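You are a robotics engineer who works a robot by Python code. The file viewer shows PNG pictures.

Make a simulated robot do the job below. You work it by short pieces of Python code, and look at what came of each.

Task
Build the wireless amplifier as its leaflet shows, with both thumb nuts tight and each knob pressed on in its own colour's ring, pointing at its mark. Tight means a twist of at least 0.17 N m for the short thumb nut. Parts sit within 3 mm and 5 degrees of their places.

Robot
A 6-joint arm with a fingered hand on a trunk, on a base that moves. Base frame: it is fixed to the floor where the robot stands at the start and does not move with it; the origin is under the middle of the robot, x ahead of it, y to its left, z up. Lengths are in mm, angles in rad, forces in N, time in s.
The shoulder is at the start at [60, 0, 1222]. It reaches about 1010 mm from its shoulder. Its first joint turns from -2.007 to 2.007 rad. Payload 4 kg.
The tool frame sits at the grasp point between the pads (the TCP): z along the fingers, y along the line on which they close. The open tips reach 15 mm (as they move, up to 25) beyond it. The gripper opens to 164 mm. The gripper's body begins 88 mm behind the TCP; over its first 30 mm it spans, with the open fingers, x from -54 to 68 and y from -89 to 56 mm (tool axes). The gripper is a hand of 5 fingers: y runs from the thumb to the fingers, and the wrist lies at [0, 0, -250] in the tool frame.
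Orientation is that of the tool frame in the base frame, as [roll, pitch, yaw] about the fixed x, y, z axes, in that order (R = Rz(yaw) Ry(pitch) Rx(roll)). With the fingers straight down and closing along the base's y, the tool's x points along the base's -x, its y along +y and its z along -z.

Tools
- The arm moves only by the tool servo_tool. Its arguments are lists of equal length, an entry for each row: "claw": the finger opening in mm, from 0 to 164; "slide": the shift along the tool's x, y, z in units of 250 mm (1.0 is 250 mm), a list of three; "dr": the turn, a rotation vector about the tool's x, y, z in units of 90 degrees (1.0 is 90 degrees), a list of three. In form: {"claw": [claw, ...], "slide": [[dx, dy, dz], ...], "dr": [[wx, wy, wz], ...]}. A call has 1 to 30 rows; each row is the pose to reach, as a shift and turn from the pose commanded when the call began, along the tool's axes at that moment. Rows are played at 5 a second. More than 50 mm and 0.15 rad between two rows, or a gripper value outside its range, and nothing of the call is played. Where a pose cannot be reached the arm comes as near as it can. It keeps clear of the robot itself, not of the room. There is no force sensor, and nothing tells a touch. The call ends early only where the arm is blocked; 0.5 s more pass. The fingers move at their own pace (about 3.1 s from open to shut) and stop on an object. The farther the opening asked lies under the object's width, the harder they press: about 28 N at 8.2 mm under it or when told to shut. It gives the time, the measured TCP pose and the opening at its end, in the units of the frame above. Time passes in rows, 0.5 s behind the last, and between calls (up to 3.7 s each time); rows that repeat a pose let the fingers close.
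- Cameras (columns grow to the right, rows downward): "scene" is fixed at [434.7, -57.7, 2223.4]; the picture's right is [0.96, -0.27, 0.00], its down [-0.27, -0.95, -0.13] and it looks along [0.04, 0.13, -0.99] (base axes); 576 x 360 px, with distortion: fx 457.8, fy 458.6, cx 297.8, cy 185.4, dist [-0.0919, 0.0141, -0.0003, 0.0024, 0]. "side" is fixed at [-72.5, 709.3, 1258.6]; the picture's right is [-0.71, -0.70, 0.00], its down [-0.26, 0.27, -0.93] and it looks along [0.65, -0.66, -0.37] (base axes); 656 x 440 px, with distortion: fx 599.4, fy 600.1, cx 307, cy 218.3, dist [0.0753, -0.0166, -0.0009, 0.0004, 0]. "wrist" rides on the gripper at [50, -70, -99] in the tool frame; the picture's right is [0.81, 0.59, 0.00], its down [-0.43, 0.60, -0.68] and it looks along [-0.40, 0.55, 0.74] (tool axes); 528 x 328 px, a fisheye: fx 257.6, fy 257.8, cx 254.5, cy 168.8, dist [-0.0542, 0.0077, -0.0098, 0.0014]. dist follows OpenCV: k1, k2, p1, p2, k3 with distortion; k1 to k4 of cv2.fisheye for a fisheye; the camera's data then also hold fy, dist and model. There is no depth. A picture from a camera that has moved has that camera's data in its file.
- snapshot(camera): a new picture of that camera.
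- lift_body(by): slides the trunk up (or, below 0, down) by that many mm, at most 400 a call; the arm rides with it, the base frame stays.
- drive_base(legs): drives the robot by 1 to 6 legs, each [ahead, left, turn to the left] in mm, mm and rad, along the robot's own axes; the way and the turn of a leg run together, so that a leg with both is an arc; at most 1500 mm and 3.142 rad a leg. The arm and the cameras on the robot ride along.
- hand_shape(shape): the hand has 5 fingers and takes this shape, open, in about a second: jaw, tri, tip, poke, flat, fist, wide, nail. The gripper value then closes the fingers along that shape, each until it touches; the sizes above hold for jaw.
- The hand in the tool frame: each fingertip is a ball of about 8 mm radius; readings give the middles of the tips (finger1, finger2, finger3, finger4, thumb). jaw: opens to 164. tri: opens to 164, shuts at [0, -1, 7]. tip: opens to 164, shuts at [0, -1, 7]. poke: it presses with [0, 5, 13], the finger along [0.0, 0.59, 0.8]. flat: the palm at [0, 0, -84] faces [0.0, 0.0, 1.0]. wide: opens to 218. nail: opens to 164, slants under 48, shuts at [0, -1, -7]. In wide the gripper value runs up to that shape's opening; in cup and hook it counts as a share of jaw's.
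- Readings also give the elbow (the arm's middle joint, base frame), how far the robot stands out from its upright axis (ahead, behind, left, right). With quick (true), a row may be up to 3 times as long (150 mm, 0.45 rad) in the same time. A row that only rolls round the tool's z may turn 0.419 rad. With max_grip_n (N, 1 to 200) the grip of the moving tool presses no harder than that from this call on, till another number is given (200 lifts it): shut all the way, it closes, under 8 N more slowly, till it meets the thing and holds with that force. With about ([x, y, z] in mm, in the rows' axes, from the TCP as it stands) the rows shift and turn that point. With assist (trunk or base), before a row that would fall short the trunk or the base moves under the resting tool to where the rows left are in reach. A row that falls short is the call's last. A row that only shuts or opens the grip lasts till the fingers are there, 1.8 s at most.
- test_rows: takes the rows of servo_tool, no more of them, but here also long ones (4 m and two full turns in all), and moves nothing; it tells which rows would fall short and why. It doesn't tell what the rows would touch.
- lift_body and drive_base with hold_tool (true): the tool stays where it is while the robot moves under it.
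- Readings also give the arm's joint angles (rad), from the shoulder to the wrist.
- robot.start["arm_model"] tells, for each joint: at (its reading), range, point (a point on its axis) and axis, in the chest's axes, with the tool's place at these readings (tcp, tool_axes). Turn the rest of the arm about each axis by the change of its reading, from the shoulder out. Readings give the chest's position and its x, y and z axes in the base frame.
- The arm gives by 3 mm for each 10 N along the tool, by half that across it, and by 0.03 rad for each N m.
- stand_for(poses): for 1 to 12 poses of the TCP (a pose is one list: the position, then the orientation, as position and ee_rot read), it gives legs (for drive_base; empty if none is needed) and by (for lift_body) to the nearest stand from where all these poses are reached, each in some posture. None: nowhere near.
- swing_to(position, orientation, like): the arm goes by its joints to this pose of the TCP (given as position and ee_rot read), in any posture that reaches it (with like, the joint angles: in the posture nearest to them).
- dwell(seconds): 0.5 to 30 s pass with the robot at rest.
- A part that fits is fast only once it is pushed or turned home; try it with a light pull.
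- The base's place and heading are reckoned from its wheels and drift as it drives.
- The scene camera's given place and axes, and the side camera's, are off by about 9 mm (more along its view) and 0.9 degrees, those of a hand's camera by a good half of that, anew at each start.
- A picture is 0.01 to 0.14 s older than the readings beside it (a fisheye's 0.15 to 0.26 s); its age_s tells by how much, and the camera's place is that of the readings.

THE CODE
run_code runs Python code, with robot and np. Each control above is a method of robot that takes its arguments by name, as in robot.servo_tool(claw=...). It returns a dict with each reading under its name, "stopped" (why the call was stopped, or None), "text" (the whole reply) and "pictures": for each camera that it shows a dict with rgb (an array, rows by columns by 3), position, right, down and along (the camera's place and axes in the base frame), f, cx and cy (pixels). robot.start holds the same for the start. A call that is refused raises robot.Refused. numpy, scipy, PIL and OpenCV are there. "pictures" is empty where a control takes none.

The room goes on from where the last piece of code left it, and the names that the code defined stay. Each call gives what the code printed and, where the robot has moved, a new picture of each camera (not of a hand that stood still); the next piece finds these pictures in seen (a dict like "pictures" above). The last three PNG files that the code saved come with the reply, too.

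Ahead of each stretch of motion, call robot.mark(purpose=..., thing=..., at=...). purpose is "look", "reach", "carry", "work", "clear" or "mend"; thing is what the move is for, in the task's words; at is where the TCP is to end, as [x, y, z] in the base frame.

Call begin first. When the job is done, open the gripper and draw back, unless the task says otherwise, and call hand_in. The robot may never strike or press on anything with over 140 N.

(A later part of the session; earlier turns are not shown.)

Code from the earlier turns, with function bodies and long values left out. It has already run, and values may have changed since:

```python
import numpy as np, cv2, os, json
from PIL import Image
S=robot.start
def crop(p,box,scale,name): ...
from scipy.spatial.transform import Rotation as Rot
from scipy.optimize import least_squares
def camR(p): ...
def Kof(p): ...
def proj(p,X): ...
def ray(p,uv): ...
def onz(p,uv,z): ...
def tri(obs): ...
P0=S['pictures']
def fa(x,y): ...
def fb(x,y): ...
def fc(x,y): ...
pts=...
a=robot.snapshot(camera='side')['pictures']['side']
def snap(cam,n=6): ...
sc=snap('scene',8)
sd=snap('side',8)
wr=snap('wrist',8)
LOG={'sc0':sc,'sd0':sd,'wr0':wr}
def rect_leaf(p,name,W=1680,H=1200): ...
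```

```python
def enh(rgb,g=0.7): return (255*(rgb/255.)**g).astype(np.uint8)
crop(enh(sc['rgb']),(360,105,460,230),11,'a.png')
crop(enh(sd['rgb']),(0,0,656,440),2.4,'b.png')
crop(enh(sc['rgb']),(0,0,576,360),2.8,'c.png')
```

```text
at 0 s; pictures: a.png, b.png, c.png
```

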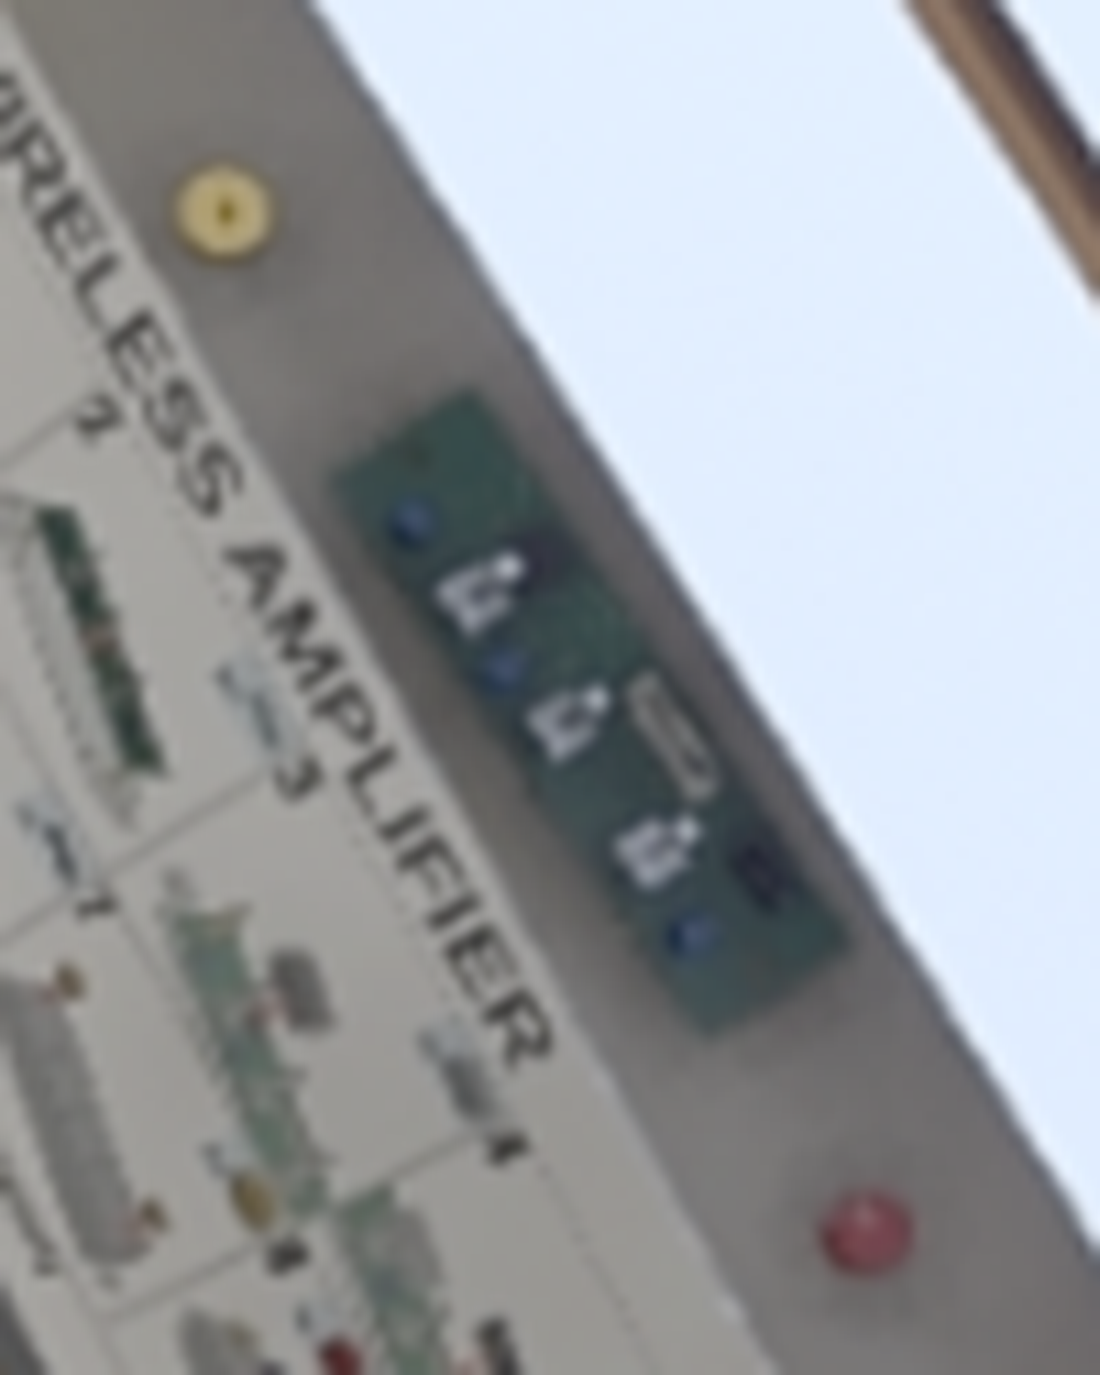

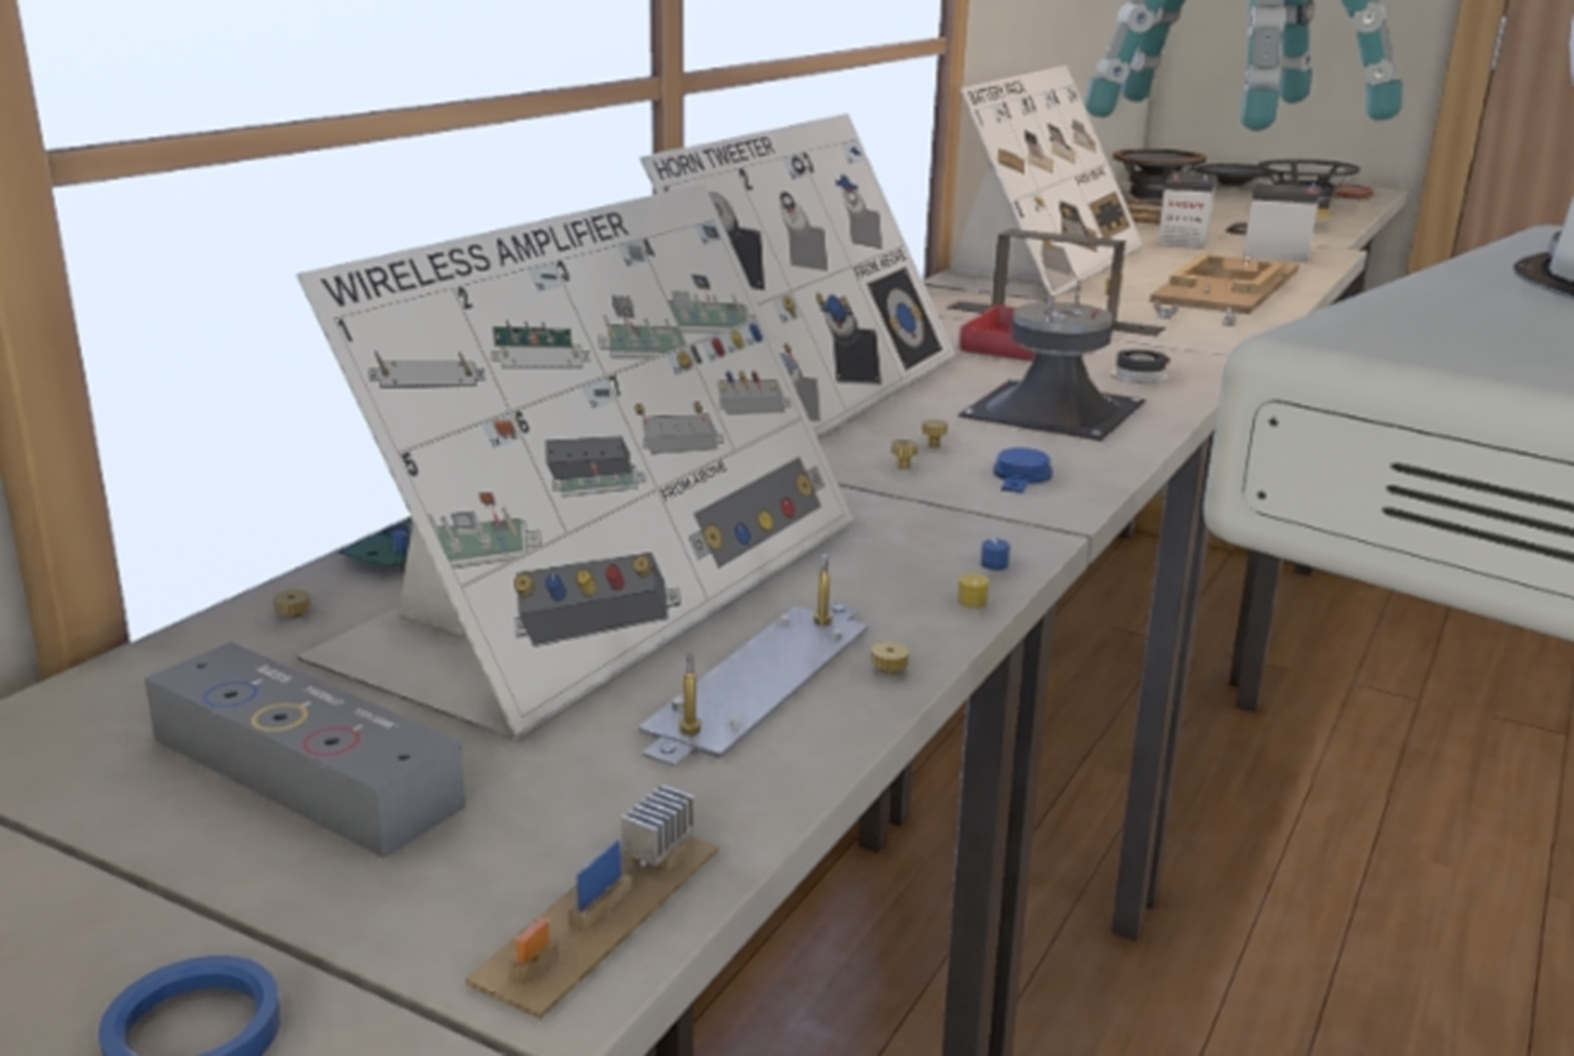

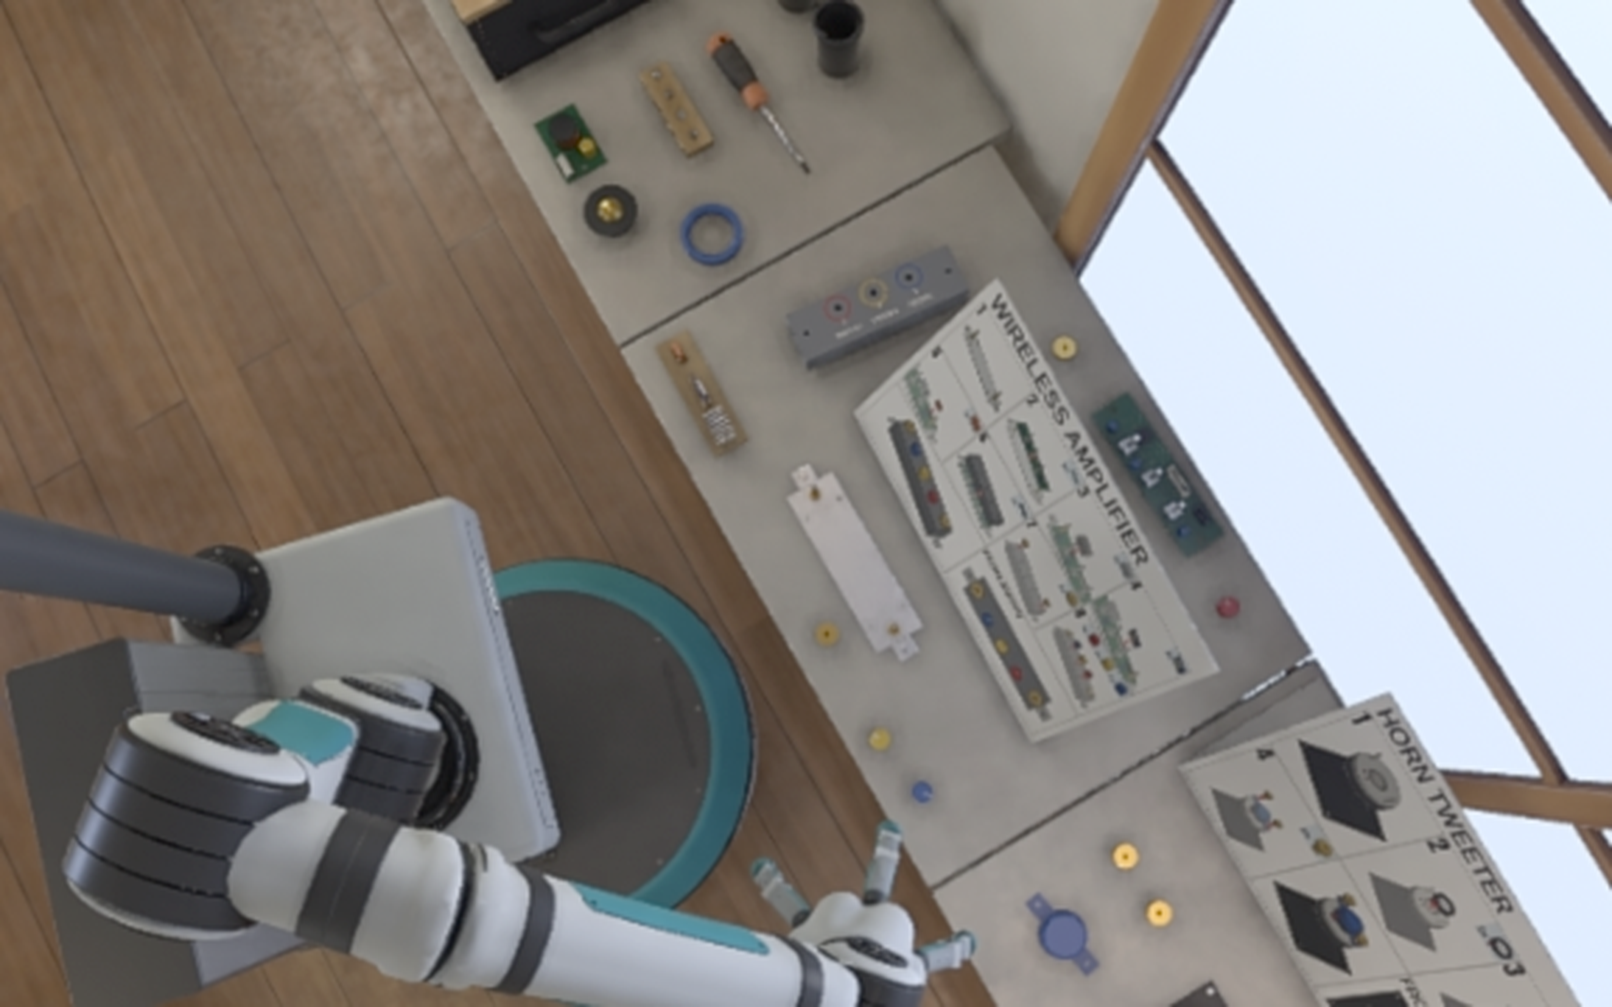

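```python
def mk(box,s): return lambda x,y:(box[0]+(x+.5)/s-.5,box[1]+(y+.5)/s-.5)
f24=mk((0,0),2.4); f28=mk((0,0),2.8); f45=mk((40,230),4.5)
obs={
'leafTL':dict(sd=fa(68,220),sc=fb(733,197),wr=fc(848,1273)),
'leafBL':dict(sd=fa(522,1185),sc=fb(475,435),wr=fc(1012,772)),
'leafBR':dict(sd=fa(1228,737),sc=fb(795,1028),wr=fc(383,362)),
'leafTR':dict(sd=fa(920,35),sc=fb(1130,897),wr=fc(85,1030)),
'nutF':dict(sd=fa(1304,1003),sc=fb(427,833),wr=fc(978,436)),
'nutB':dict(sd=fa(58,893),sc=fb(852,321)),
'postLbase':dict(sd=fa(888,1165),sc=fb(406,585),wr=fc(1064,648)),
'postRbase':dict(sd=fa(1165,940),sc=fb(546,826),wr=fc(817,475)),
'postLtop':dict(sd=fa(889,1015),wr=fc(1080,718)),
'postRtop':dict(sd=fa(1169,805),wr=fc(824,552)),
'red':dict(sd=f45(442,355),sc=fb(447,250)),
'yel':dict(sd=f45(345,310),sc=fb(510,222)),
'blu':dict(sd=f45(253,267),sc=fb(574,196)),
'h1':dict(sd=f45(577,385),sc=fb(391,295),wr=fc(1128,872)),
'h2':dict(sd=f45(197,214),sc=fb(644,185)),
'kY':dict(sd=f24(974,580),sc=fb(522,1021),wr=fc(765,257)),
'kB':dict(sd=f24(995,544),sc=fb(598,1115),wr=fc(596,168)),
'tn1':dict(sd=f24(904,445),sc=fb(961,1230),wr=fc(46,237)),
'tn2':dict(sd=f24(935,425),sc=fb(1022,1332)),
'hornTL':dict(sd=f24(641,157),sc=f28(1390,693)),
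'tabFR':dict(sd=f24(1087,537),sc=f28(933,888)),
'win1':dict(sd=f24(50,170),sc=f28(1155,145)),
'win2':dict(sd=f24(655,88),sc=f28(1555,785)),
'f2':dict(sd=f24(1259,112),sc=f28(765,870)),
'f3':dict(sd=f24(1102,100),sc=f28(888,832)),
'f4':dict(sd=f24(1135,86),sc=f28(963,943)),
'f1':dict(sd=f24(1382,103)),'th':dict(sd=f24(1295,87)),
}
known={'f1':(311,-276.5,1146.6),'f2':(344,-175.5,1146.6),'f3':(450,-175.5,1146.6),'f4':(483,-276.5,1146.6),'th':(397,-338.5,1146.6)}
def adj(p,d):
    q=dict(p); R=Rot.from_rotvec(d[3:6]).as_matrix()@camR(p)
    q['position']=np.array(p['position'])+d[:3]; q['right'],q['down'],q['along']=R.T; return q
cams={'sc':sc,'sd':sd,'wr':wr}
names=[k for k in obs if k not in known]
X0=np.array([tri([(cams[c],uv) for c,uv in obs[k].items()])[0] for k in names])
def res(x):
    C={c:adj(cams[c],x[6*i:6*i+6]) for i,c in enumerate(cams)}
    X=dict(zip(names,x[18:].reshape(-1,3))); X.update(known); r=[]
    for k,o in obs.items():
        for c,uv in o.items(): r+=list((proj(C[c],X[k])[0]-uv)/(3 if k.startswith('win') else 1 if k in known else .5))
    for i,s in enumerate((1,1,.55)): r+=list(x[6*i:6*i+3]/(7*s))+list(x[6*i+3:6*i+6]/(0.01*s))
    return np.array(r)
sol=least_squares(res,np.r_[np.zeros(18),X0.ravel()],loss='soft_l1',x_scale='jac')
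print(sol.x[:18].reshape(3,6)*[1,1,1,57.3,57.3,57.3], np.sqrt(np.mean(sol.fun**2)))
W=dict(zip(names,sol.x[18:].reshape(-1,3)))
for k in W: print(k,W[k])
scA,sdA,wrA=[adj(cams[c],sol.x[6*i:6*i+6]) for i,c in enumerate(cams)]
```

```text
[[ -3.23  -4.22   2.57   0.56  -0.48  -0.56]
 [ -0.81  -8.63 -14.27  -0.33   0.31   0.06]
 [  2.15   0.39 -11.3   -0.01   0.48  -0.14]] 0.5907301138681326
leafTL [ 700.36  279.32 1060.64]
leafBL [553.61 250.19 798.56]
leafBR [ 636.21 -162.64  799.53]
leafTR [ 779.33 -130.05 1061.49]
nutF [453.2   15.31 809.7 ]
nutB [806.06 252.85 809.25]
postLbase [483.89 169.86 800.84]
postRbase [525.55  -0.83 801.31]
postLtop [484.29 168.74 849.26]
postRtop [525.84  -0.87 851.07]
red [566.91 361.44 836.31]
yel [610.3  367.93 836.49]
blu [654.64 373.87 836.23]
h1 [525.02 343.26 836.21]
h2 [699.79 369.19 836.15]
kY [ 476.46 -111.03  812.92]
kB [ 504.69 -178.54  812.82]
tn1 [ 696.04 -306.45  817.22]
tn2 [ 712.83 -375.13  816.84]
hornTL [ 928.8  -196.43 1061.41]
tabFR [ 486.15 -281.92  794.64]
win1 [ 867.26  343.92 1106.32]
win2 [1029.61 -310.17 1106.61]
at 0 s; pictures: none, as the robot has not moved
```

```python
def ortho(p,c,z,half,res=0.5,ang=0,grid=None,g=0.75):
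    # image up = direction ang (deg) from +x ; right = ang-90
    a=np.radians(ang); up=np.array([np.cos(a),np.sin(a)]); rt=np.array([np.sin(a),-np.cos(a)])
    hw,hh=half if np.ndim(half) else (half,half)
    Wd,Hh=int(2*hw/res),int(2*hh/res)
    u,v=np.meshgrid((np.arange(Wd)-Wd/2)*res,(np.arange(Hh)-Hh/2)*res)
    XY=np.array(c[:2])+u.reshape(-1,1)*rt-v.reshape(-1,1)*up
    uv=proj(p,np.c_[XY,np.full(len(XY),z)]).astype(np.float32)
    im=cv2.remap(enh(p['rgb'],g),uv[:,0].reshape(Hh,Wd),uv[:,1].reshape(Hh,Wd),cv2.INTER_CUBIC)
    def topx(x,y):
        d=np.array([x,y])-c[:2]; return (int(round(d@rt/res+Wd/2)),int(round(-d@up/res+Hh/2)))
    if grid:
        R=max(hw,hh)*1.5
        for x in np.arange(np.floor((c[0]-R)/grid)*grid,c[0]+R,grid):
            for y in np.arange(np.floor((c[1]-R)/grid)*grid,c[1]+R,grid):
                q=topx(x,y); cv2.drawMarker(im,q,(255,0,255),cv2.MARKER_CROSS,7,1)
                if round(x/grid)%2==0 and round(y/grid)%2==0: cv2.putText(im,f'{x:.0f},{y:.0f}',(q[0]+3,q[1]-3),0,0.4,(255,255,0),1)
    return im
Image.fromarray(ortho(scA,(650,70),797,(420,330),0.55,0,50)).save('a.png')
f11=mk((360,105),11)
print('board',onz(scA,[f11(328,478),f11(472,388),f11(852,942),f11(712,1040)],800))
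print('red',onz(scA,[f11(868,1232)],812))
print('back edge',onz(scA,[f28(992,145),f28(1310,655)],796),'front',onz(scA,[f28(622,347),f28(933,888)],796))
print('holder',onz(scA,[fb(122,318),fb(178,290),fb(286,488),fb(230,518)],799))
print('chest',onz(scA,[f28(470,503),f28(560,835)],1060))
print(proj(sdA,onz(scA,[f28(470,503),f28(560,835)],1060))*2.4)
print('foot',onz(sdA,[f45(378,197),f45(572,120),f45(690,158)],798))
```

```text
board [[812.54 170.22 800.  ]
 [861.62 184.03 800.  ]
 [916.5   -1.92 800.  ]
 [868.21 -17.3  800.  ]]
red [[890.18 -82.25 812.  ]]
back edge [[ 803.33  516.46  796.  ]
 [ 967.58 -160.05  796.  ]] front [[ 318.34  399.48  796.  ]
 [ 486.35 -281.57  796.  ]]
holder [[356.79 388.6  799.  ]
 [396.44 396.36 799.  ]
 [428.28 251.16 799.  ]
 [388.84 242.5  799.  ]]
chest [[ 164.8   210.58 1060.  ]
 [ 168.79 -103.82 1060.  ]]
[[1191.78  468.13]
 [1489.87  321.54]]
foot [[739.79 287.59 798.  ]
 [745.61 203.72 798.  ]
 [687.68 191.22 798.  ]]
at 0 s; pictures: a.png
```

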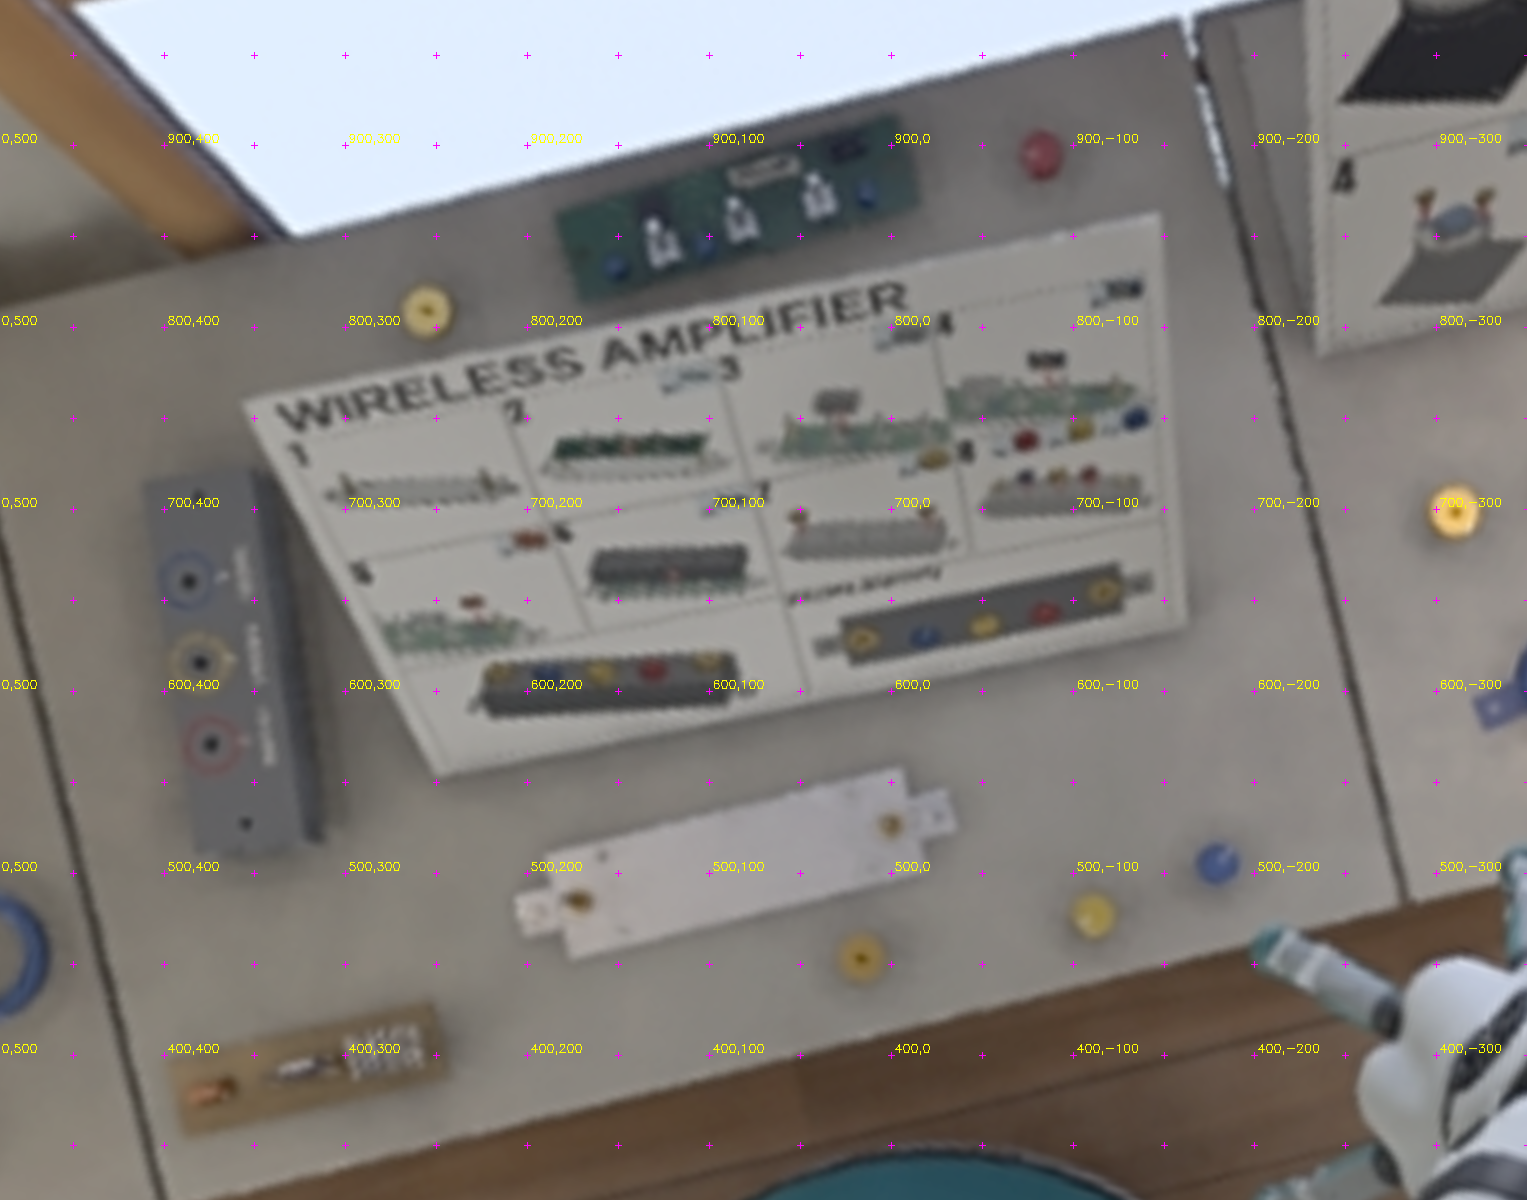

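```python
import time
AM=S['arm_model']
def Rtool(psi,tilt=0,tdir=None):
    # psi: azimuth (deg) of tool y ; tilt: deg that fingers point away along azimuth tdir
    a=np.radians(psi); y=np.array([np.cos(a),np.sin(a),0]); z=np.array([0,0,-1.]); R=np.c_[np.cross(y,z),y,z]
    if tilt:
        b=np.radians(psi if tdir is None else tdir); ax=np.array([np.sin(b),-np.cos(b),0]); R=Rot.from_rotvec(ax*np.radians(tilt)).as_matrix()@R
    return R
def rpy(R): return list(Rot.from_matrix(R).as_euler('xyz'))
def fk(q):
    T=np.eye(4); P=[]
    for i in range(7):
        ax=np.array(AM['axis'][i]); p=np.array(AM['point'][i]); P.append(T[:3,:3]@p+T[:3,3])
        if np.linalg.norm(ax)<.5: continue
        R=Rot.from_rotvec(ax/np.linalg.norm(ax)*(q[i]-AM['at'][i])).as_matrix(); M=np.eye(4); M[:3,:3]=R; M[:3,3]=p-R@p; T=T@M
    return T[:3,:3]@AM['tcp']+T[:3,3], T[:3,:3]@np.array(AM['tool_axes']).T, np.array(P)
def ik(p,R,base=(0,0,0),h=1221.5,q0=None):
    B=Rot.from_euler('z',base[2]).as_matrix(); pl=B.T@(np.array(p)-[base[0],base[1],h]); Rl=B.T@R
    az=np.arctan2(pl[1],pl[0]-59); ps=np.arctan2(Rl[1,1],Rl[0,1])
    if q0 is None: q0=np.array([-az,.7,0,1.5,0,.9,(-(ps-az)+np.pi)%(2*np.pi)-np.pi])
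    def f(q):
        a,b,_=fk(q); return np.r_[a-pl,300*Rot.from_matrix(b@Rl.T).as_rotvec(),q[2]]
    s=least_squares(f,q0); P=fk(s.x)[2]@B.T+[base[0],base[1],h]
    return s.x,np.linalg.norm(s.fun),P
TA=13.75
targets={'board':((853,81,835),Rtool(TA)),'red':((890,-82,812),Rtool(TA)),'redup':((890,-82,1130),Rtool(TA)),'nutB':((806,253,812),Rtool(TA)),'cover':((612,356,830),Rtool(98)),
'hs':((402,278,835),Rtool(103)),'fuse':((380,372,825),Rtool(193)),'chassis':((493,82,850),Rtool(TA)),'chassisup':((493,82,1130),Rtool(TA)),'nutF':((453,15,812),Rtool(TA)),'Y':((476,-111,812),Rtool(TA)),'B':((505,-179,812),Rtool(TA))}
for base,h in(((130,0,0.24),1221),((130,0,0.24),1300),((160,0,0.24),1350)):
    print(base,h)
    for k,(p,R) in targets.items():
        q,e,P=ik(p,R,base,h); print('  ',k,q,round(e,1),'elbow',P[3].round())
print(robot.stand_for(poses=[list(p)+rpy(R) for p,R in targets.values()]))
```

```text
(130, 0, 0.24) 1221
   board [ 0.14  1.17 -0.    1.12 -0.    0.85 -0.14] 0.0 elbow [ 526.   48. 1323.]
   red [ 0.38  1.36  0.    0.81 -0.    0.97 -0.38] 0.0 elbow [ 537.  -34. 1258.]
   redup [ 0.38  0.92 -0.    0.81 -0.    1.41 -0.38] 0.0 elbow [ 488.  -27. 1405.]
   nutB [-0.13  1.2   0.    1.13 -0.    0.81  0.13] 0.0 elbow [ 508.  138. 1312.]
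   cover [-0.44  0.91 -0.    1.69  0.    0.54 -1.03] 0.0 elbow [ 423.  204. 1406.]
   hs [-0.65  0.65 -0.    2.35  0.    0.14 -0.91] 0.0 elbow [ 341.  203. 1479.]
   fuse [-0.84  0.74  0.    2.15  0.    0.26 -2.29] 0.0 elbow [ 313.  248. 1456.]
   chassis [ 0.02  0.57  0.    2.44 -0.    0.12 -0.02] 0.0 elbow [ 407.   63. 1496.]
   chassisup [ 0.02 -0.23  0.    2.4  -0.    0.98 -0.02] 0.0 elbow [ 145.    4. 1574.]
   nutF [ 0.24  0.69  0.    2.52  0.   -0.07 -0.24] 0.0 elbow [ 443.   15. 1468.]
   Y [ 0.65  0.71 -0.    2.39 -0.01  0.04 -0.64] 0.0 elbow [ 425.  -89. 1464.]
   B [ 0.79  0.74 -0.    2.23 -0.    0.16 -0.78] 0.0 elbow [ 416. -125. 1455.]
(130, 0, 0.24) 1300
   board [ 0.14  1.35 -0.    1.   -0.    0.8  -0.14] 0.0 elbow [ 538.   49. 1340.]
   red [ 0.38  1.59  0.    0.58 -0.    0.98 -0.38] 0.0 elbow [ 536.  -34. 1256.]
   redup [ 0.38  0.97 -0.    0.92 -0.    1.26 -0.38] 0.0 elbow [ 497.  -28. 1468.]
   nutB [-0.13  1.39 -0.    0.98 -0.    0.77  0.13] 0.0 elbow [ 518.  142. 1325.]
   cover [-0.44  1.1   0.    1.59  0.    0.46 -1.03] 0.0 elbow [ 446.  222. 1426.]
   hs [-0.65  0.9   0.    2.24  0.1   0.   -1.01] 0.0 elbow [ 377.  247. 1489.]
   fuse [-0.84  0.96  0.    2.04  0.    0.14 -2.29] 0.0 elbow [ 335.  289. 1470.]
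   chassis [ 0.02  0.85 -0.    2.34  0.   -0.04 -0.03] 0.0 elbow [ 470.   77. 1505.]
   chassisup [ 0.02 -0.07  0.    2.48 -0.    0.73 -0.02] 0.0 elbow [ 201.   17. 1655.]
   nutF [ 0.24  0.98 -0.    2.38  0.   -0.22 -0.24] 0.0 elbow [ 502.   15. 1465.]
   Y [ 0.65  0.97  0.    2.27  0.01 -0.09 -0.65] 0.0 elbow [ 475. -111. 1468.]
   B [ 0.79  0.98  0.    2.12 -0.01  0.04 -0.77] 0.0 elbow [ 457. -150. 1464.]
(160, 0, 0.24) 1350
   board [ 0.13  1.39  0.    1.07 -0.    0.68 -0.13] 0.0 elbow [ 570.   51. 1374.]
   red [ 0.38  1.6  -0.    0.7  -0.    0.84 -0.38] 0.0 elbow [ 566.  -36. 1302.]
   redup [ 0.38  0.92  0.    1.14 -0.    1.09 -0.38] 0.0 elbow [ 518.  -29. 1534.]
   nutB [-0.15  1.45  0.    1.03 -0.    0.67  0.15] 0.0 elbow [ 546.  147. 1356.]
   cover [-0.47  1.19 -0.    1.59  0.    0.36 -1.  ] 0.0 elbow [ 476.  238. 1444.]
   hs [-0.72  1.05 -0.    2.19 -0.   -0.1  -0.83] 0.0 elbow [ 404.  281. 1491.]
   fuse [-0.91  1.1   0.    1.99  0.01  0.06 -2.23] 0.0 elbow [ 354.  316. 1476.]
   chassis [-0.    1.01  0.    2.31  0.   -0.18  0.  ] 0.0 elbow [ 528.   91. 1505.]
   chassisup [-0.   -0.   -0.    2.59 -0.    0.55  0.  ] 0.0 elbow [ 254.   23. 1703.]
   nutF [ 0.24  1.16  0.    2.33  0.   -0.35 -0.24] 0.0 elbow [ 557.   15. 1455.]
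   Y [ 0.69  1.13 -0.    2.23  0.   -0.22 -0.69] 0.0 elbow [ 520. -132. 1465.]
   B [ 0.83  1.12 -0.    2.09  0.01 -0.07 -0.84] 0.0 elbow [ 496. -173. 1468.]
{'stopped': None, 'text': 'legs: [[150.0, -75.0, 0.0]]\nby: 0.0', 'legs': [[150.0, -75.0, 0.0]], 'by': 0.0, 'pictures': {}}
at 0 s; pictures: scene, wrist, side
```

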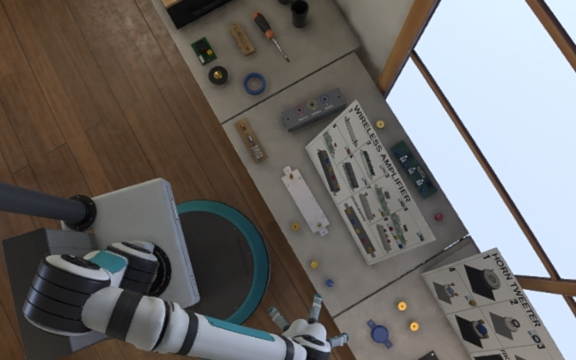

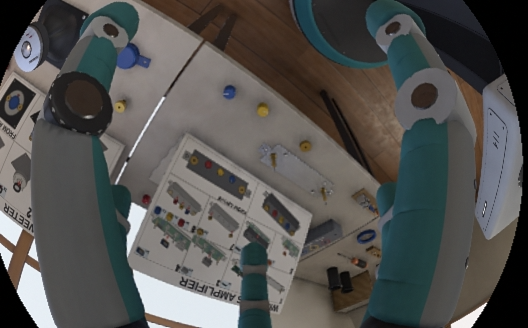

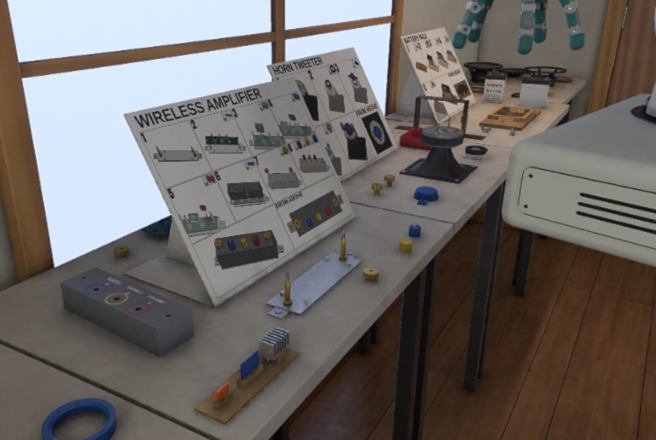

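```python
def segdist(a,b,c,d):
    t=np.linspace(0,1,80)[:,None]; P=a+(b-a)*t; u=d-c; s=np.clip((P-c)@u/(u@u),0,1)[:,None]
    return np.linalg.norm(P-(c+s*u),axis=1).min()
def TV(X):
    X=np.atleast_2d(X); a=np.radians(TA); return np.c_[X[:,0]*np.cos(a)+X[:,1]*np.sin(a),-X[:,0]*np.sin(a)+X[:,1]*np.cos(a),X[:,2]]
for base,h in(((170,0,0),1350),((170,0,0),1420),((200,0,0),1380),((200,0,0),1440),((230,0,0),1440)):
    print(base,h)
    for k,(p,R) in targets.items():
        q,e,P=ik(p,R,base,h); print('  ',k,q,round(e,1),'elbow',P[3].round(),'clr',round(segdist(P[4],P[5],W['leafTL'],W['leafTR'])))
print('legs',TV(onz(sdA,[f24(1128,935),f24(1248,707),f24(872,848)],0)))
print('leg top',TV(onz(sdA,[f24(985,680),f24(1030,630)],740)))
print('legs wrist',TV(onz(wrA,[fc(1065,160),fc(1117,195)],0)))
print('table ends',TV(onz(scA,[f28(622,347),f28(933,888)],796)))
```

```text
(170, 0, 0) 1350
   board [-0.13  1.37  0.    1.12 -0.    0.65 -0.11] 0.0 elbow [ 580.   45. 1383.] clr 104
   red [ 0.12  1.54  0.    0.82 -0.    0.78 -0.36] 0.0 elbow [ 580.  -44. 1322.] clr 86
   redup [ 0.12  0.87 -0.    1.22 -0.    1.05 -0.36] 0.0 elbow [ 523.  -37. 1547.] clr 340
   nutB [-0.41  1.43  0.    1.06  0.    0.65  0.17] 0.0 elbow [ 554.  142. 1361.] clr 80
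   cover [-0.75  1.19 -0.    1.58  0.    0.36 -0.96] 0.0 elbow [ 480.  233. 1444.] clr 119
   hs [-1.02  1.05 -0.    2.18 -0.   -0.09 -0.78] 0.0 elbow [ 401.  277. 1491.] clr 299
   fuse [-1.19  1.1  -0.    1.96  0.01  0.08 -2.19] 0.0 elbow [ 354.  308. 1475.] clr 334
   chassis [-0.3   1.01  0.    2.33 -0.   -0.2   0.06] 0.0 elbow [ 535.   95. 1504.] clr 244
   chassisup [-0.3  -0.02  0.    2.61  0.    0.55  0.06] 0.0 elbow [ 259.    9. 1704.] clr 400
   nutF [-0.07  1.17  0.    2.35  0.   -0.39 -0.17] 0.0 elbow [ 569.   23. 1451.] clr 272
   Y [ 0.42  1.14 -0.    2.26  0.   -0.26 -0.66] 0.0 elbow [ 536. -138. 1463.] clr 288
   B [ 0.58  1.12  0.    2.13  0.   -0.11 -0.82] 0.0 elbow [ 510. -182. 1468.] clr 278
(170, 0, 0) 1420
   board [-0.13  1.57  0.    0.92 -0.    0.65 -0.11] 0.0 elbow [ 579.   45. 1383.] clr 104
   red [ 0.12  1.83 -0.    0.43 -0.    0.88 -0.36] 0.0 elbow [ 557.  -41. 1291.] clr 78
   redup [ 0.12  0.98  0.    1.21 -0.    0.95 -0.36] 0.0 elbow [ 542.  -39. 1584.] clr 340
   nutB [-0.41  1.65  0.    0.83  0.    0.67  0.17] 0.0 elbow [ 549.  140. 1355.] clr 79
   cover [-0.75  1.38  0.    1.43  0.    0.33 -0.96] 0.0 elbow [ 488.  241. 1449.] clr 119
   hs [-1.02  1.26 -0.    2.03 -0.   -0.15 -0.78] 0.0 elbow [ 413.  295. 1491.] clr 299
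   fuse [-1.19  1.3  -0.    1.81  0.01  0.03 -2.2 ] 0.0 elbow [ 361.  324. 1478.] clr 334
   chassis [-0.3   1.23 -0.    2.18 -0.   -0.27  0.06] 0.0 elbow [ 559.  103. 1500.] clr 243
   chassisup [-0.3   0.23  0.    2.61  0.    0.3   0.06] 0.0 elbow [ 343.   35. 1755.] clr 400
   nutF [-0.07  1.39  0.    2.18  0.   -0.42 -0.17] 0.0 elbow [ 582.   24. 1447.] clr 268
   Y [ 0.42  1.35  0.    2.09  0.   -0.3  -0.66] 0.0 elbow [ 551. -145. 1460.] clr 285
   B [ 0.58  1.33  0.    1.97  0.   -0.15 -0.82] 0.0 elbow [ 524. -192. 1467.] clr 277
(200, 0, 0) 1380
   board [-0.14  1.38 -0.    1.21 -0.    0.55 -0.1 ] 0.0 elbow [ 610.   48. 1408.] clr 108
   red [ 0.13  1.54 -0.    0.93 -0.    0.67 -0.37] 0.0 elbow [ 610.  -46. 1354.] clr 94
   redup [ 0.13  0.83 -0.    1.37 -0.    0.94 -0.37] 0.0 elbow [ 544.  -37. 1588.] clr 340
   nutB [-0.43  1.45 -0.    1.13  0.    0.56  0.19] 0.0 elbow [ 581.  149. 1384.] clr 85
   cover [-0.79  1.25  0.    1.6   0.    0.29 -0.92] 0.0 elbow [ 503.  246. 1456.] clr 119
   hs [-1.1   1.15 -0.    2.15 -0.   -0.16 -0.7 ] 0.0 elbow [ 413.  300. 1490.] clr 299
   fuse [-1.26  1.18 -0.    1.93  0.02  0.03 -2.13] 0.0 elbow [ 364.  324. 1478.] clr 334
   chassis [-0.34  1.13 -0.    2.33 -0.   -0.31  0.1 ] 0.0 elbow [ 576.  111. 1497.] clr 241
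   chassisup [-0.34  0.02 -0.    2.7   0.    0.42  0.1 ] 0.0 elbow [ 303.   15. 1732.] clr 400
   nutF [-0.08  1.3  -0.    2.33  0.   -0.49 -0.16] 0.0 elbow [ 609.   27. 1437.] clr 259
   Y [ 0.47  1.25 -0.    2.25  0.   -0.35 -0.71] 0.0 elbow [ 568. -158. 1455.] clr 283
   B [ 0.63  1.22  0.    2.12  0.   -0.2  -0.87] 0.0 elbow [ 538. -203. 1466.] clr 276
(200, 0, 0) 1440
   board [-0.14  1.55 -0.    1.04 -0.    0.55 -0.1 ] 0.0 elbow [ 609.   48. 1408.] clr 108
   red [ 0.13  1.75 -0.    0.68 -0.    0.72 -0.37] 0.0 elbow [ 597.  -44. 1341.] clr 91
   redup [ 0.13  0.94  0.    1.36 -0.    0.85 -0.37] 0.0 elbow [ 564.  -40. 1618.] clr 340
   nutB [-0.43  1.63  0.    0.93  0.    0.58  0.19] 0.0 elbow [ 577.  147. 1380.] clr 84
   cover [-0.79  1.41  0.    1.46  0.    0.27 -0.92] 0.0 elbow [ 509.  252. 1459.] clr 119
   hs [-1.1   1.32  0.    2.01 -0.   -0.19 -0.7 ] 0.0 elbow [ 420.  313. 1489.] clr 299
   fuse [-1.26  1.35 -0.    1.79 -0.55 -0.   -1.56] 0.0 elbow [ 368.  335. 1479.] clr 334
   chassis [-0.34  1.31  0.    2.18 -0.   -0.35  0.1 ] 0.0 elbow [ 590.  116. 1493.] clr 240
   chassisup [-0.34  0.27 -0.    2.68  0.    0.19  0.1 ] 0.0 elbow [ 385.   44. 1769.] clr 400
   nutF [-0.08  1.48 -0.    2.17  0.   -0.5  -0.16] 0.0 elbow [ 613.   28. 1435.] clr 258
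   Y [ 0.47  1.43 -0.    2.09  0.   -0.37 -0.71] 0.0 elbow [ 575. -162. 1453.] clr 281
   B [ 0.63  1.39 -0.    1.97  0.   -0.22 -0.87] 0.0 elbow [ 545. -209. 1465.] clr 276
(230, 0, 0) 1440
   board [-0.14  1.49 -0.    1.19 -0.    0.46 -0.1 ] 0.0 elbow [ 640.   50. 1430.] clr 111
   red [ 0.14  1.64 -0.    0.91 -0.    0.59 -0.38] 0.0 elbow [ 635.  -47. 1376.] clr 100
   redup [ 0.14  0.87  0.    1.49 -0.    0.78 -0.38] 0.0 elbow [ 580.  -40. 1639.] clr 340
   nutB [-0.46  1.57  0.    1.09  0.    0.48  0.22] 0.0 elbow [ 606.  155. 1402.] clr 89
   cover [-0.83  1.39 -0.    1.53  0.    0.22 -0.88] 0.0 elbow [ 527.  262. 1466.] clr 119
   hs [-1.19  1.33  0.    2.04 -0.   -0.22 -0.61] 0.0 elbow [ 421.  326. 1488.] clr 299
   fuse [-1.33  1.35  0.    1.81 -0.02 -0.02 -2.01] 0.0 elbow [ 373.  342. 1480.] clr 334
   chassis [-0.38  1.34  0.    2.23 -0.   -0.43  0.14] 0.0 elbow [ 616.  132. 1484.] clr 236
   chassisup [-0.38  0.24 -0.    2.75  0.    0.15  0.14] 0.0 elbow [ 402.   45. 1774.] clr 400
   nutF [-0.09  1.52 -0.    2.21  0.   -0.58 -0.15] 0.0 elbow [ 642.   33. 1421.] clr 245
   Y [ 0.54  1.45  0.    2.13  0.   -0.44 -0.78] 0.0 elbow [ 594. -181. 1444.] clr 278
   B [ 0.69  1.4  -0.    2.02  0.   -0.28 -0.93] 0.0 elbow [ 562. -226. 1461.] clr 274
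legs [[  458.61  -963.86     0.  ]
 [  464.77 -1695.65     0.  ]
 [  839.27  -962.42     0.  ]]
leg top [[ 418.48 -211.3   740.  ]
 [ 419.47 -308.99  740.  ]]
legs wrist [[456.28 264.2    0.  ]
 [443.64 340.2    0.  ]]
table ends [[ 404.17  312.36  796.  ]
 [ 405.49 -389.1   796.  ]]
at 0 s; pictures: none, as the robot has not moved
```

```python
def show(r):
    print({k:r[k] for k in('stopped','t','position','ee_rot','width','joint angles','chest position','robot x, y, heading') if k in r})
robot.mark(purpose='reach',thing='circuit board',at=[572,-248,1303])
r=robot.lift_body(by=150); show(r)
LOG['wr1']=snap('wrist',4); print({k:v for k,v in LOG['wr1'].items() if k in('position','right','down','along')})
r=robot.drive_base(legs=[[175,0,0]]); show(r); print(r['text'])
LOG['wr2']=snap('wrist',4); LOG['sd2']=snap('side',4); LOG['sc2']=snap('scene',4)
np.set_printoptions(precision=4); print({k:v for k,v in LOG['wr2'].items() if k in('position','right','down','along')}); np.set_printoptions(precision=2)
```

```text
{'stopped': None, 't': 2.4, 'position': [398.7, -247.3, 1303.7], 'ee_rot': [-3.141, -0.002, 3.138], 'width': 163.8, 'joint angles': [0.634, 0.028, 0.0, 2.065, 0.0, 1.051, -2.204], 'chest position': [1.4, 0.3, 1370.5], 'robot x, y, heading': [-0.8, 0.5, 0.0]}
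{'position': array([ 346.6, -316.8, 1403.4]), 'right': array([-0.81,  0.59,  0.  ]), 'down': array([0.43, 0.6 , 0.68]), 'along': array([ 0.4 ,  0.55, -0.74])}
{'stopped': None, 't': 4.6, 'position': [576.5, -249.7, 1304.9], 'ee_rot': [3.141, -0.002, 3.138], 'width': 163.8, 'joint angles': [0.634, 0.028, 0.0, 2.063, -0.002, 1.052, -2.204], 'chest position': [180.2, -1.1, 1369.0], 'robot x, y, heading': [177.4, -3.3, -0.007]}
t: 4.6
position: [576.5, -249.7, 1304.9]
ee_rot: [3.141, -0.002, 3.138]
width: 163.8
shape: jaw
fingertips: [[85.2, -27.8, 6.9], [52.6, 72.2, 6.7], [-52.7, 73.5, 7.4], [-84.8, -28.8, 6.8], [0.6, -90.4, 7.5]]
joint angles: [0.634, 0.028, 0.0, 2.063, -0.002, 1.052, -2.204]
elbow: [280.6, -29.1, 1720.5]
trunk travel left (down, up): [-898.0, 92.0]
robot x, y, heading: [177.4, -3.3, -0.007]
stands out: [495.0, 327.0, 308.0, 347.0]
chest position: [180.2, -1.1, 1369.0]
chest axes: [[1.0, -0.0026, -0.001], [0.0026, 1.0, -0.0001], [0.001, 0.0001, 1.0]]
{'position': array([ 524.7, -318.6, 1403.7]), 'right': array([-0.8079,  0.5893,  0.0027]), 'down': array([0.436 , 0.5948, 0.6753]), 'along': array([ 0.3963,  0.5467, -0.7376])}
at 5 s; pictures: scene, wrist, side
```

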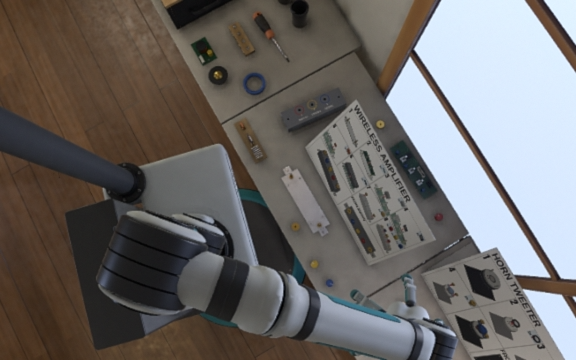

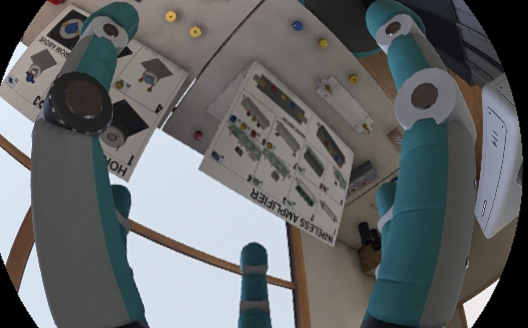

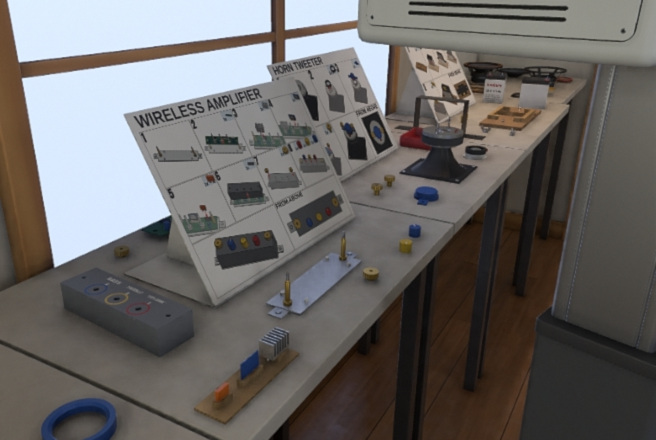

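```python
from scipy.spatial.transform import Slerp
def XY(v,w,z):
    a=np.radians(TA); return np.array([v*np.cos(a)-w*np.sin(a),v*np.sin(a)+w*np.cos(a),z])
def Rof(r): return Rot.from_euler('xyz',r['ee_rot']).as_matrix()
class C: pass
C.p=np.array(r['position'],float); C.R=Rot.from_euler('xyz',[np.pi,-0.001,np.pi-0.0026]).as_matrix(); C.w=164.; C.last=r
HIST=[]
def psi_of(R): return np.degrees(np.arctan2(R[1,1],R[0,1]))
def plan(wps,step=35,rstep=0.13,ease=True,hold=0):
    # wps: list of (p,R,claw) ; returns absolute rows
    P=[C.p];Rs=[C.R];Wd=[C.w]
    for p,R,w in wps:
        P.append(P[-1] if p is None else np.array(p,float)); Rs.append(Rs[-1] if R is None else R); Wd.append(Wd[-1] if w is None else w)
    L=[0]
    for i in range(1,len(P)):
        rv=Rot.from_matrix(Rs[i-1].T@Rs[i]).as_rotvec()
        L.append(L[-1]+max(np.linalg.norm(P[i]-P[i-1])/step,np.linalg.norm(rv)/rstep,1e-3))
    n=max(1,int(np.ceil(L[-1]-1e-6)))
    if ease and n>=3:
        v=np.ones(n+1); v[0]=.5; v[-1]=.5; s=np.cumsum(v); s=s/s[-1]*L[-1]
    else: s=np.linspace(0,L[-1],n+1)[1:]
    sl=Slerp(L,Rot.from_matrix(np.array(Rs))); P=np.array(P); rows=[]
    for t in s:
        t=min(t,L[-1]); rows.append((np.array([np.interp(t,L,P[:,k]) for k in range(3)]),sl(t).as_matrix(),float(np.interp(t,L,Wd))))
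    return rows+[rows[-1]]*hold
def rel(rows):
    return dict(claw=[round(w,2) for p,R,w in rows],slide=[list(C.R.T@(p-C.p)/250) for p,R,w in rows],dr=[list(Rot.from_matrix(C.R.T@R).as_rotvec()/(np.pi/2)) for p,R,w in rows])
def play(rows,**kw):
    for i in range(0,len(rows),30):
        ch=rows[i:i+30]; r=robot.servo_tool(**rel(ch),**kw); C.last=r
        C.p,C.R,C.w=ch[-1]
        dp=np.array(r['position'])-C.p; dr=Rot.from_matrix(Rof(r)@C.R.T).as_rotvec()
        HIST.append((C.p,C.R,C.w,r))
        print('t',r['t'],'cmd',TV(C.p)[0],'psi %.1f'%psi_of(C.R),'| err',TV(dp)[0],'rot',TV(dr)[0]*57.3,'w',r['width'],'q',r['joint angles'],'chest z',r['chest position'][2])
        if r['stopped'] or 'short' in r['text'] or 'block' in r['text']:
            print('STOP',r['stopped'],r['text']); raise RuntimeError('stopped')
    return r
def go(wps,step=35,rstep=0.13,ease=True,hold=0,**kw): return play(plan(wps,step,rstep,ease,hold),**kw)
def test(wps,**kw): print(robot.test_rows(**rel(plan(wps,**kw)[:30]))['text'])
wps=[(XY(835,-124,1120),Rtool(TA),40)]
test(wps)
robot.mark(purpose='reach',thing='circuit board',at=list(XY(835,-124,1120)))
r=go(wps); print(r['text'])
LOG['wr3']=snap('wrist',6); LOG['sd3']=snap('side',4); LOG['sc3']=snap('scene',4)
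crop(enh(LOG['wr3']['rgb']),(0,0,528,328),3,'a.png')
```

```text
every row is in reach
fingertips at the last pose, as now bent (base frame): [[792.0, 154.0, 1112.0], [897.0, 147.0, 1112.0], [923.0, 44.0, 1112.0], [832.0, -11.0, 1112.0], [752.0, 57.0, 1112.0]]
t 8.2 cmd [ 835. -124. 1120.] psi 13.7 | err [-2.12  1.63 -1.6 ] rot [ 0.   -0.15  0.18] w 39.8 q [-0.134, 0.747, 0.0, 1.525, -0.002, 0.866, -0.11] chest z 1368.4
t: 8.2
position: [838.1, 79.1, 1118.4]
ee_rot: [3.139, 0.0, 1.814]
width: 39.8
shape: jaw
fingertips: [[21.0, -5.9, 2.8], [11.3, 17.1, 3.1], [-12.5, 16.8, 2.4], [-20.7, -6.9, 3.0], [0.5, -22.4, 3.3]]
joint angles: [-0.134, 0.747, 0.0, 1.525, -0.002, 0.866, -0.11]
elbow: [501.7, 38.3, 1601.3]
joints allow a turn about the tool's z of: [2.967, -2.793]
trunk travel left (down, up): [-898.0, 92.0]
robot x, y, heading: [177.3, -3.3, -0.005]
stands out: [725.0, 327.0, 308.0, 308.0]
chest position: [179.1, 0.8, 1368.4]
chest axes: [[1.0, -0.0026, -0.0018], [0.0026, 1.0, -0.001], [0.0018, 0.001, 1.0]]
at 8 s; pictures: scene, wrist, side, a.png
```

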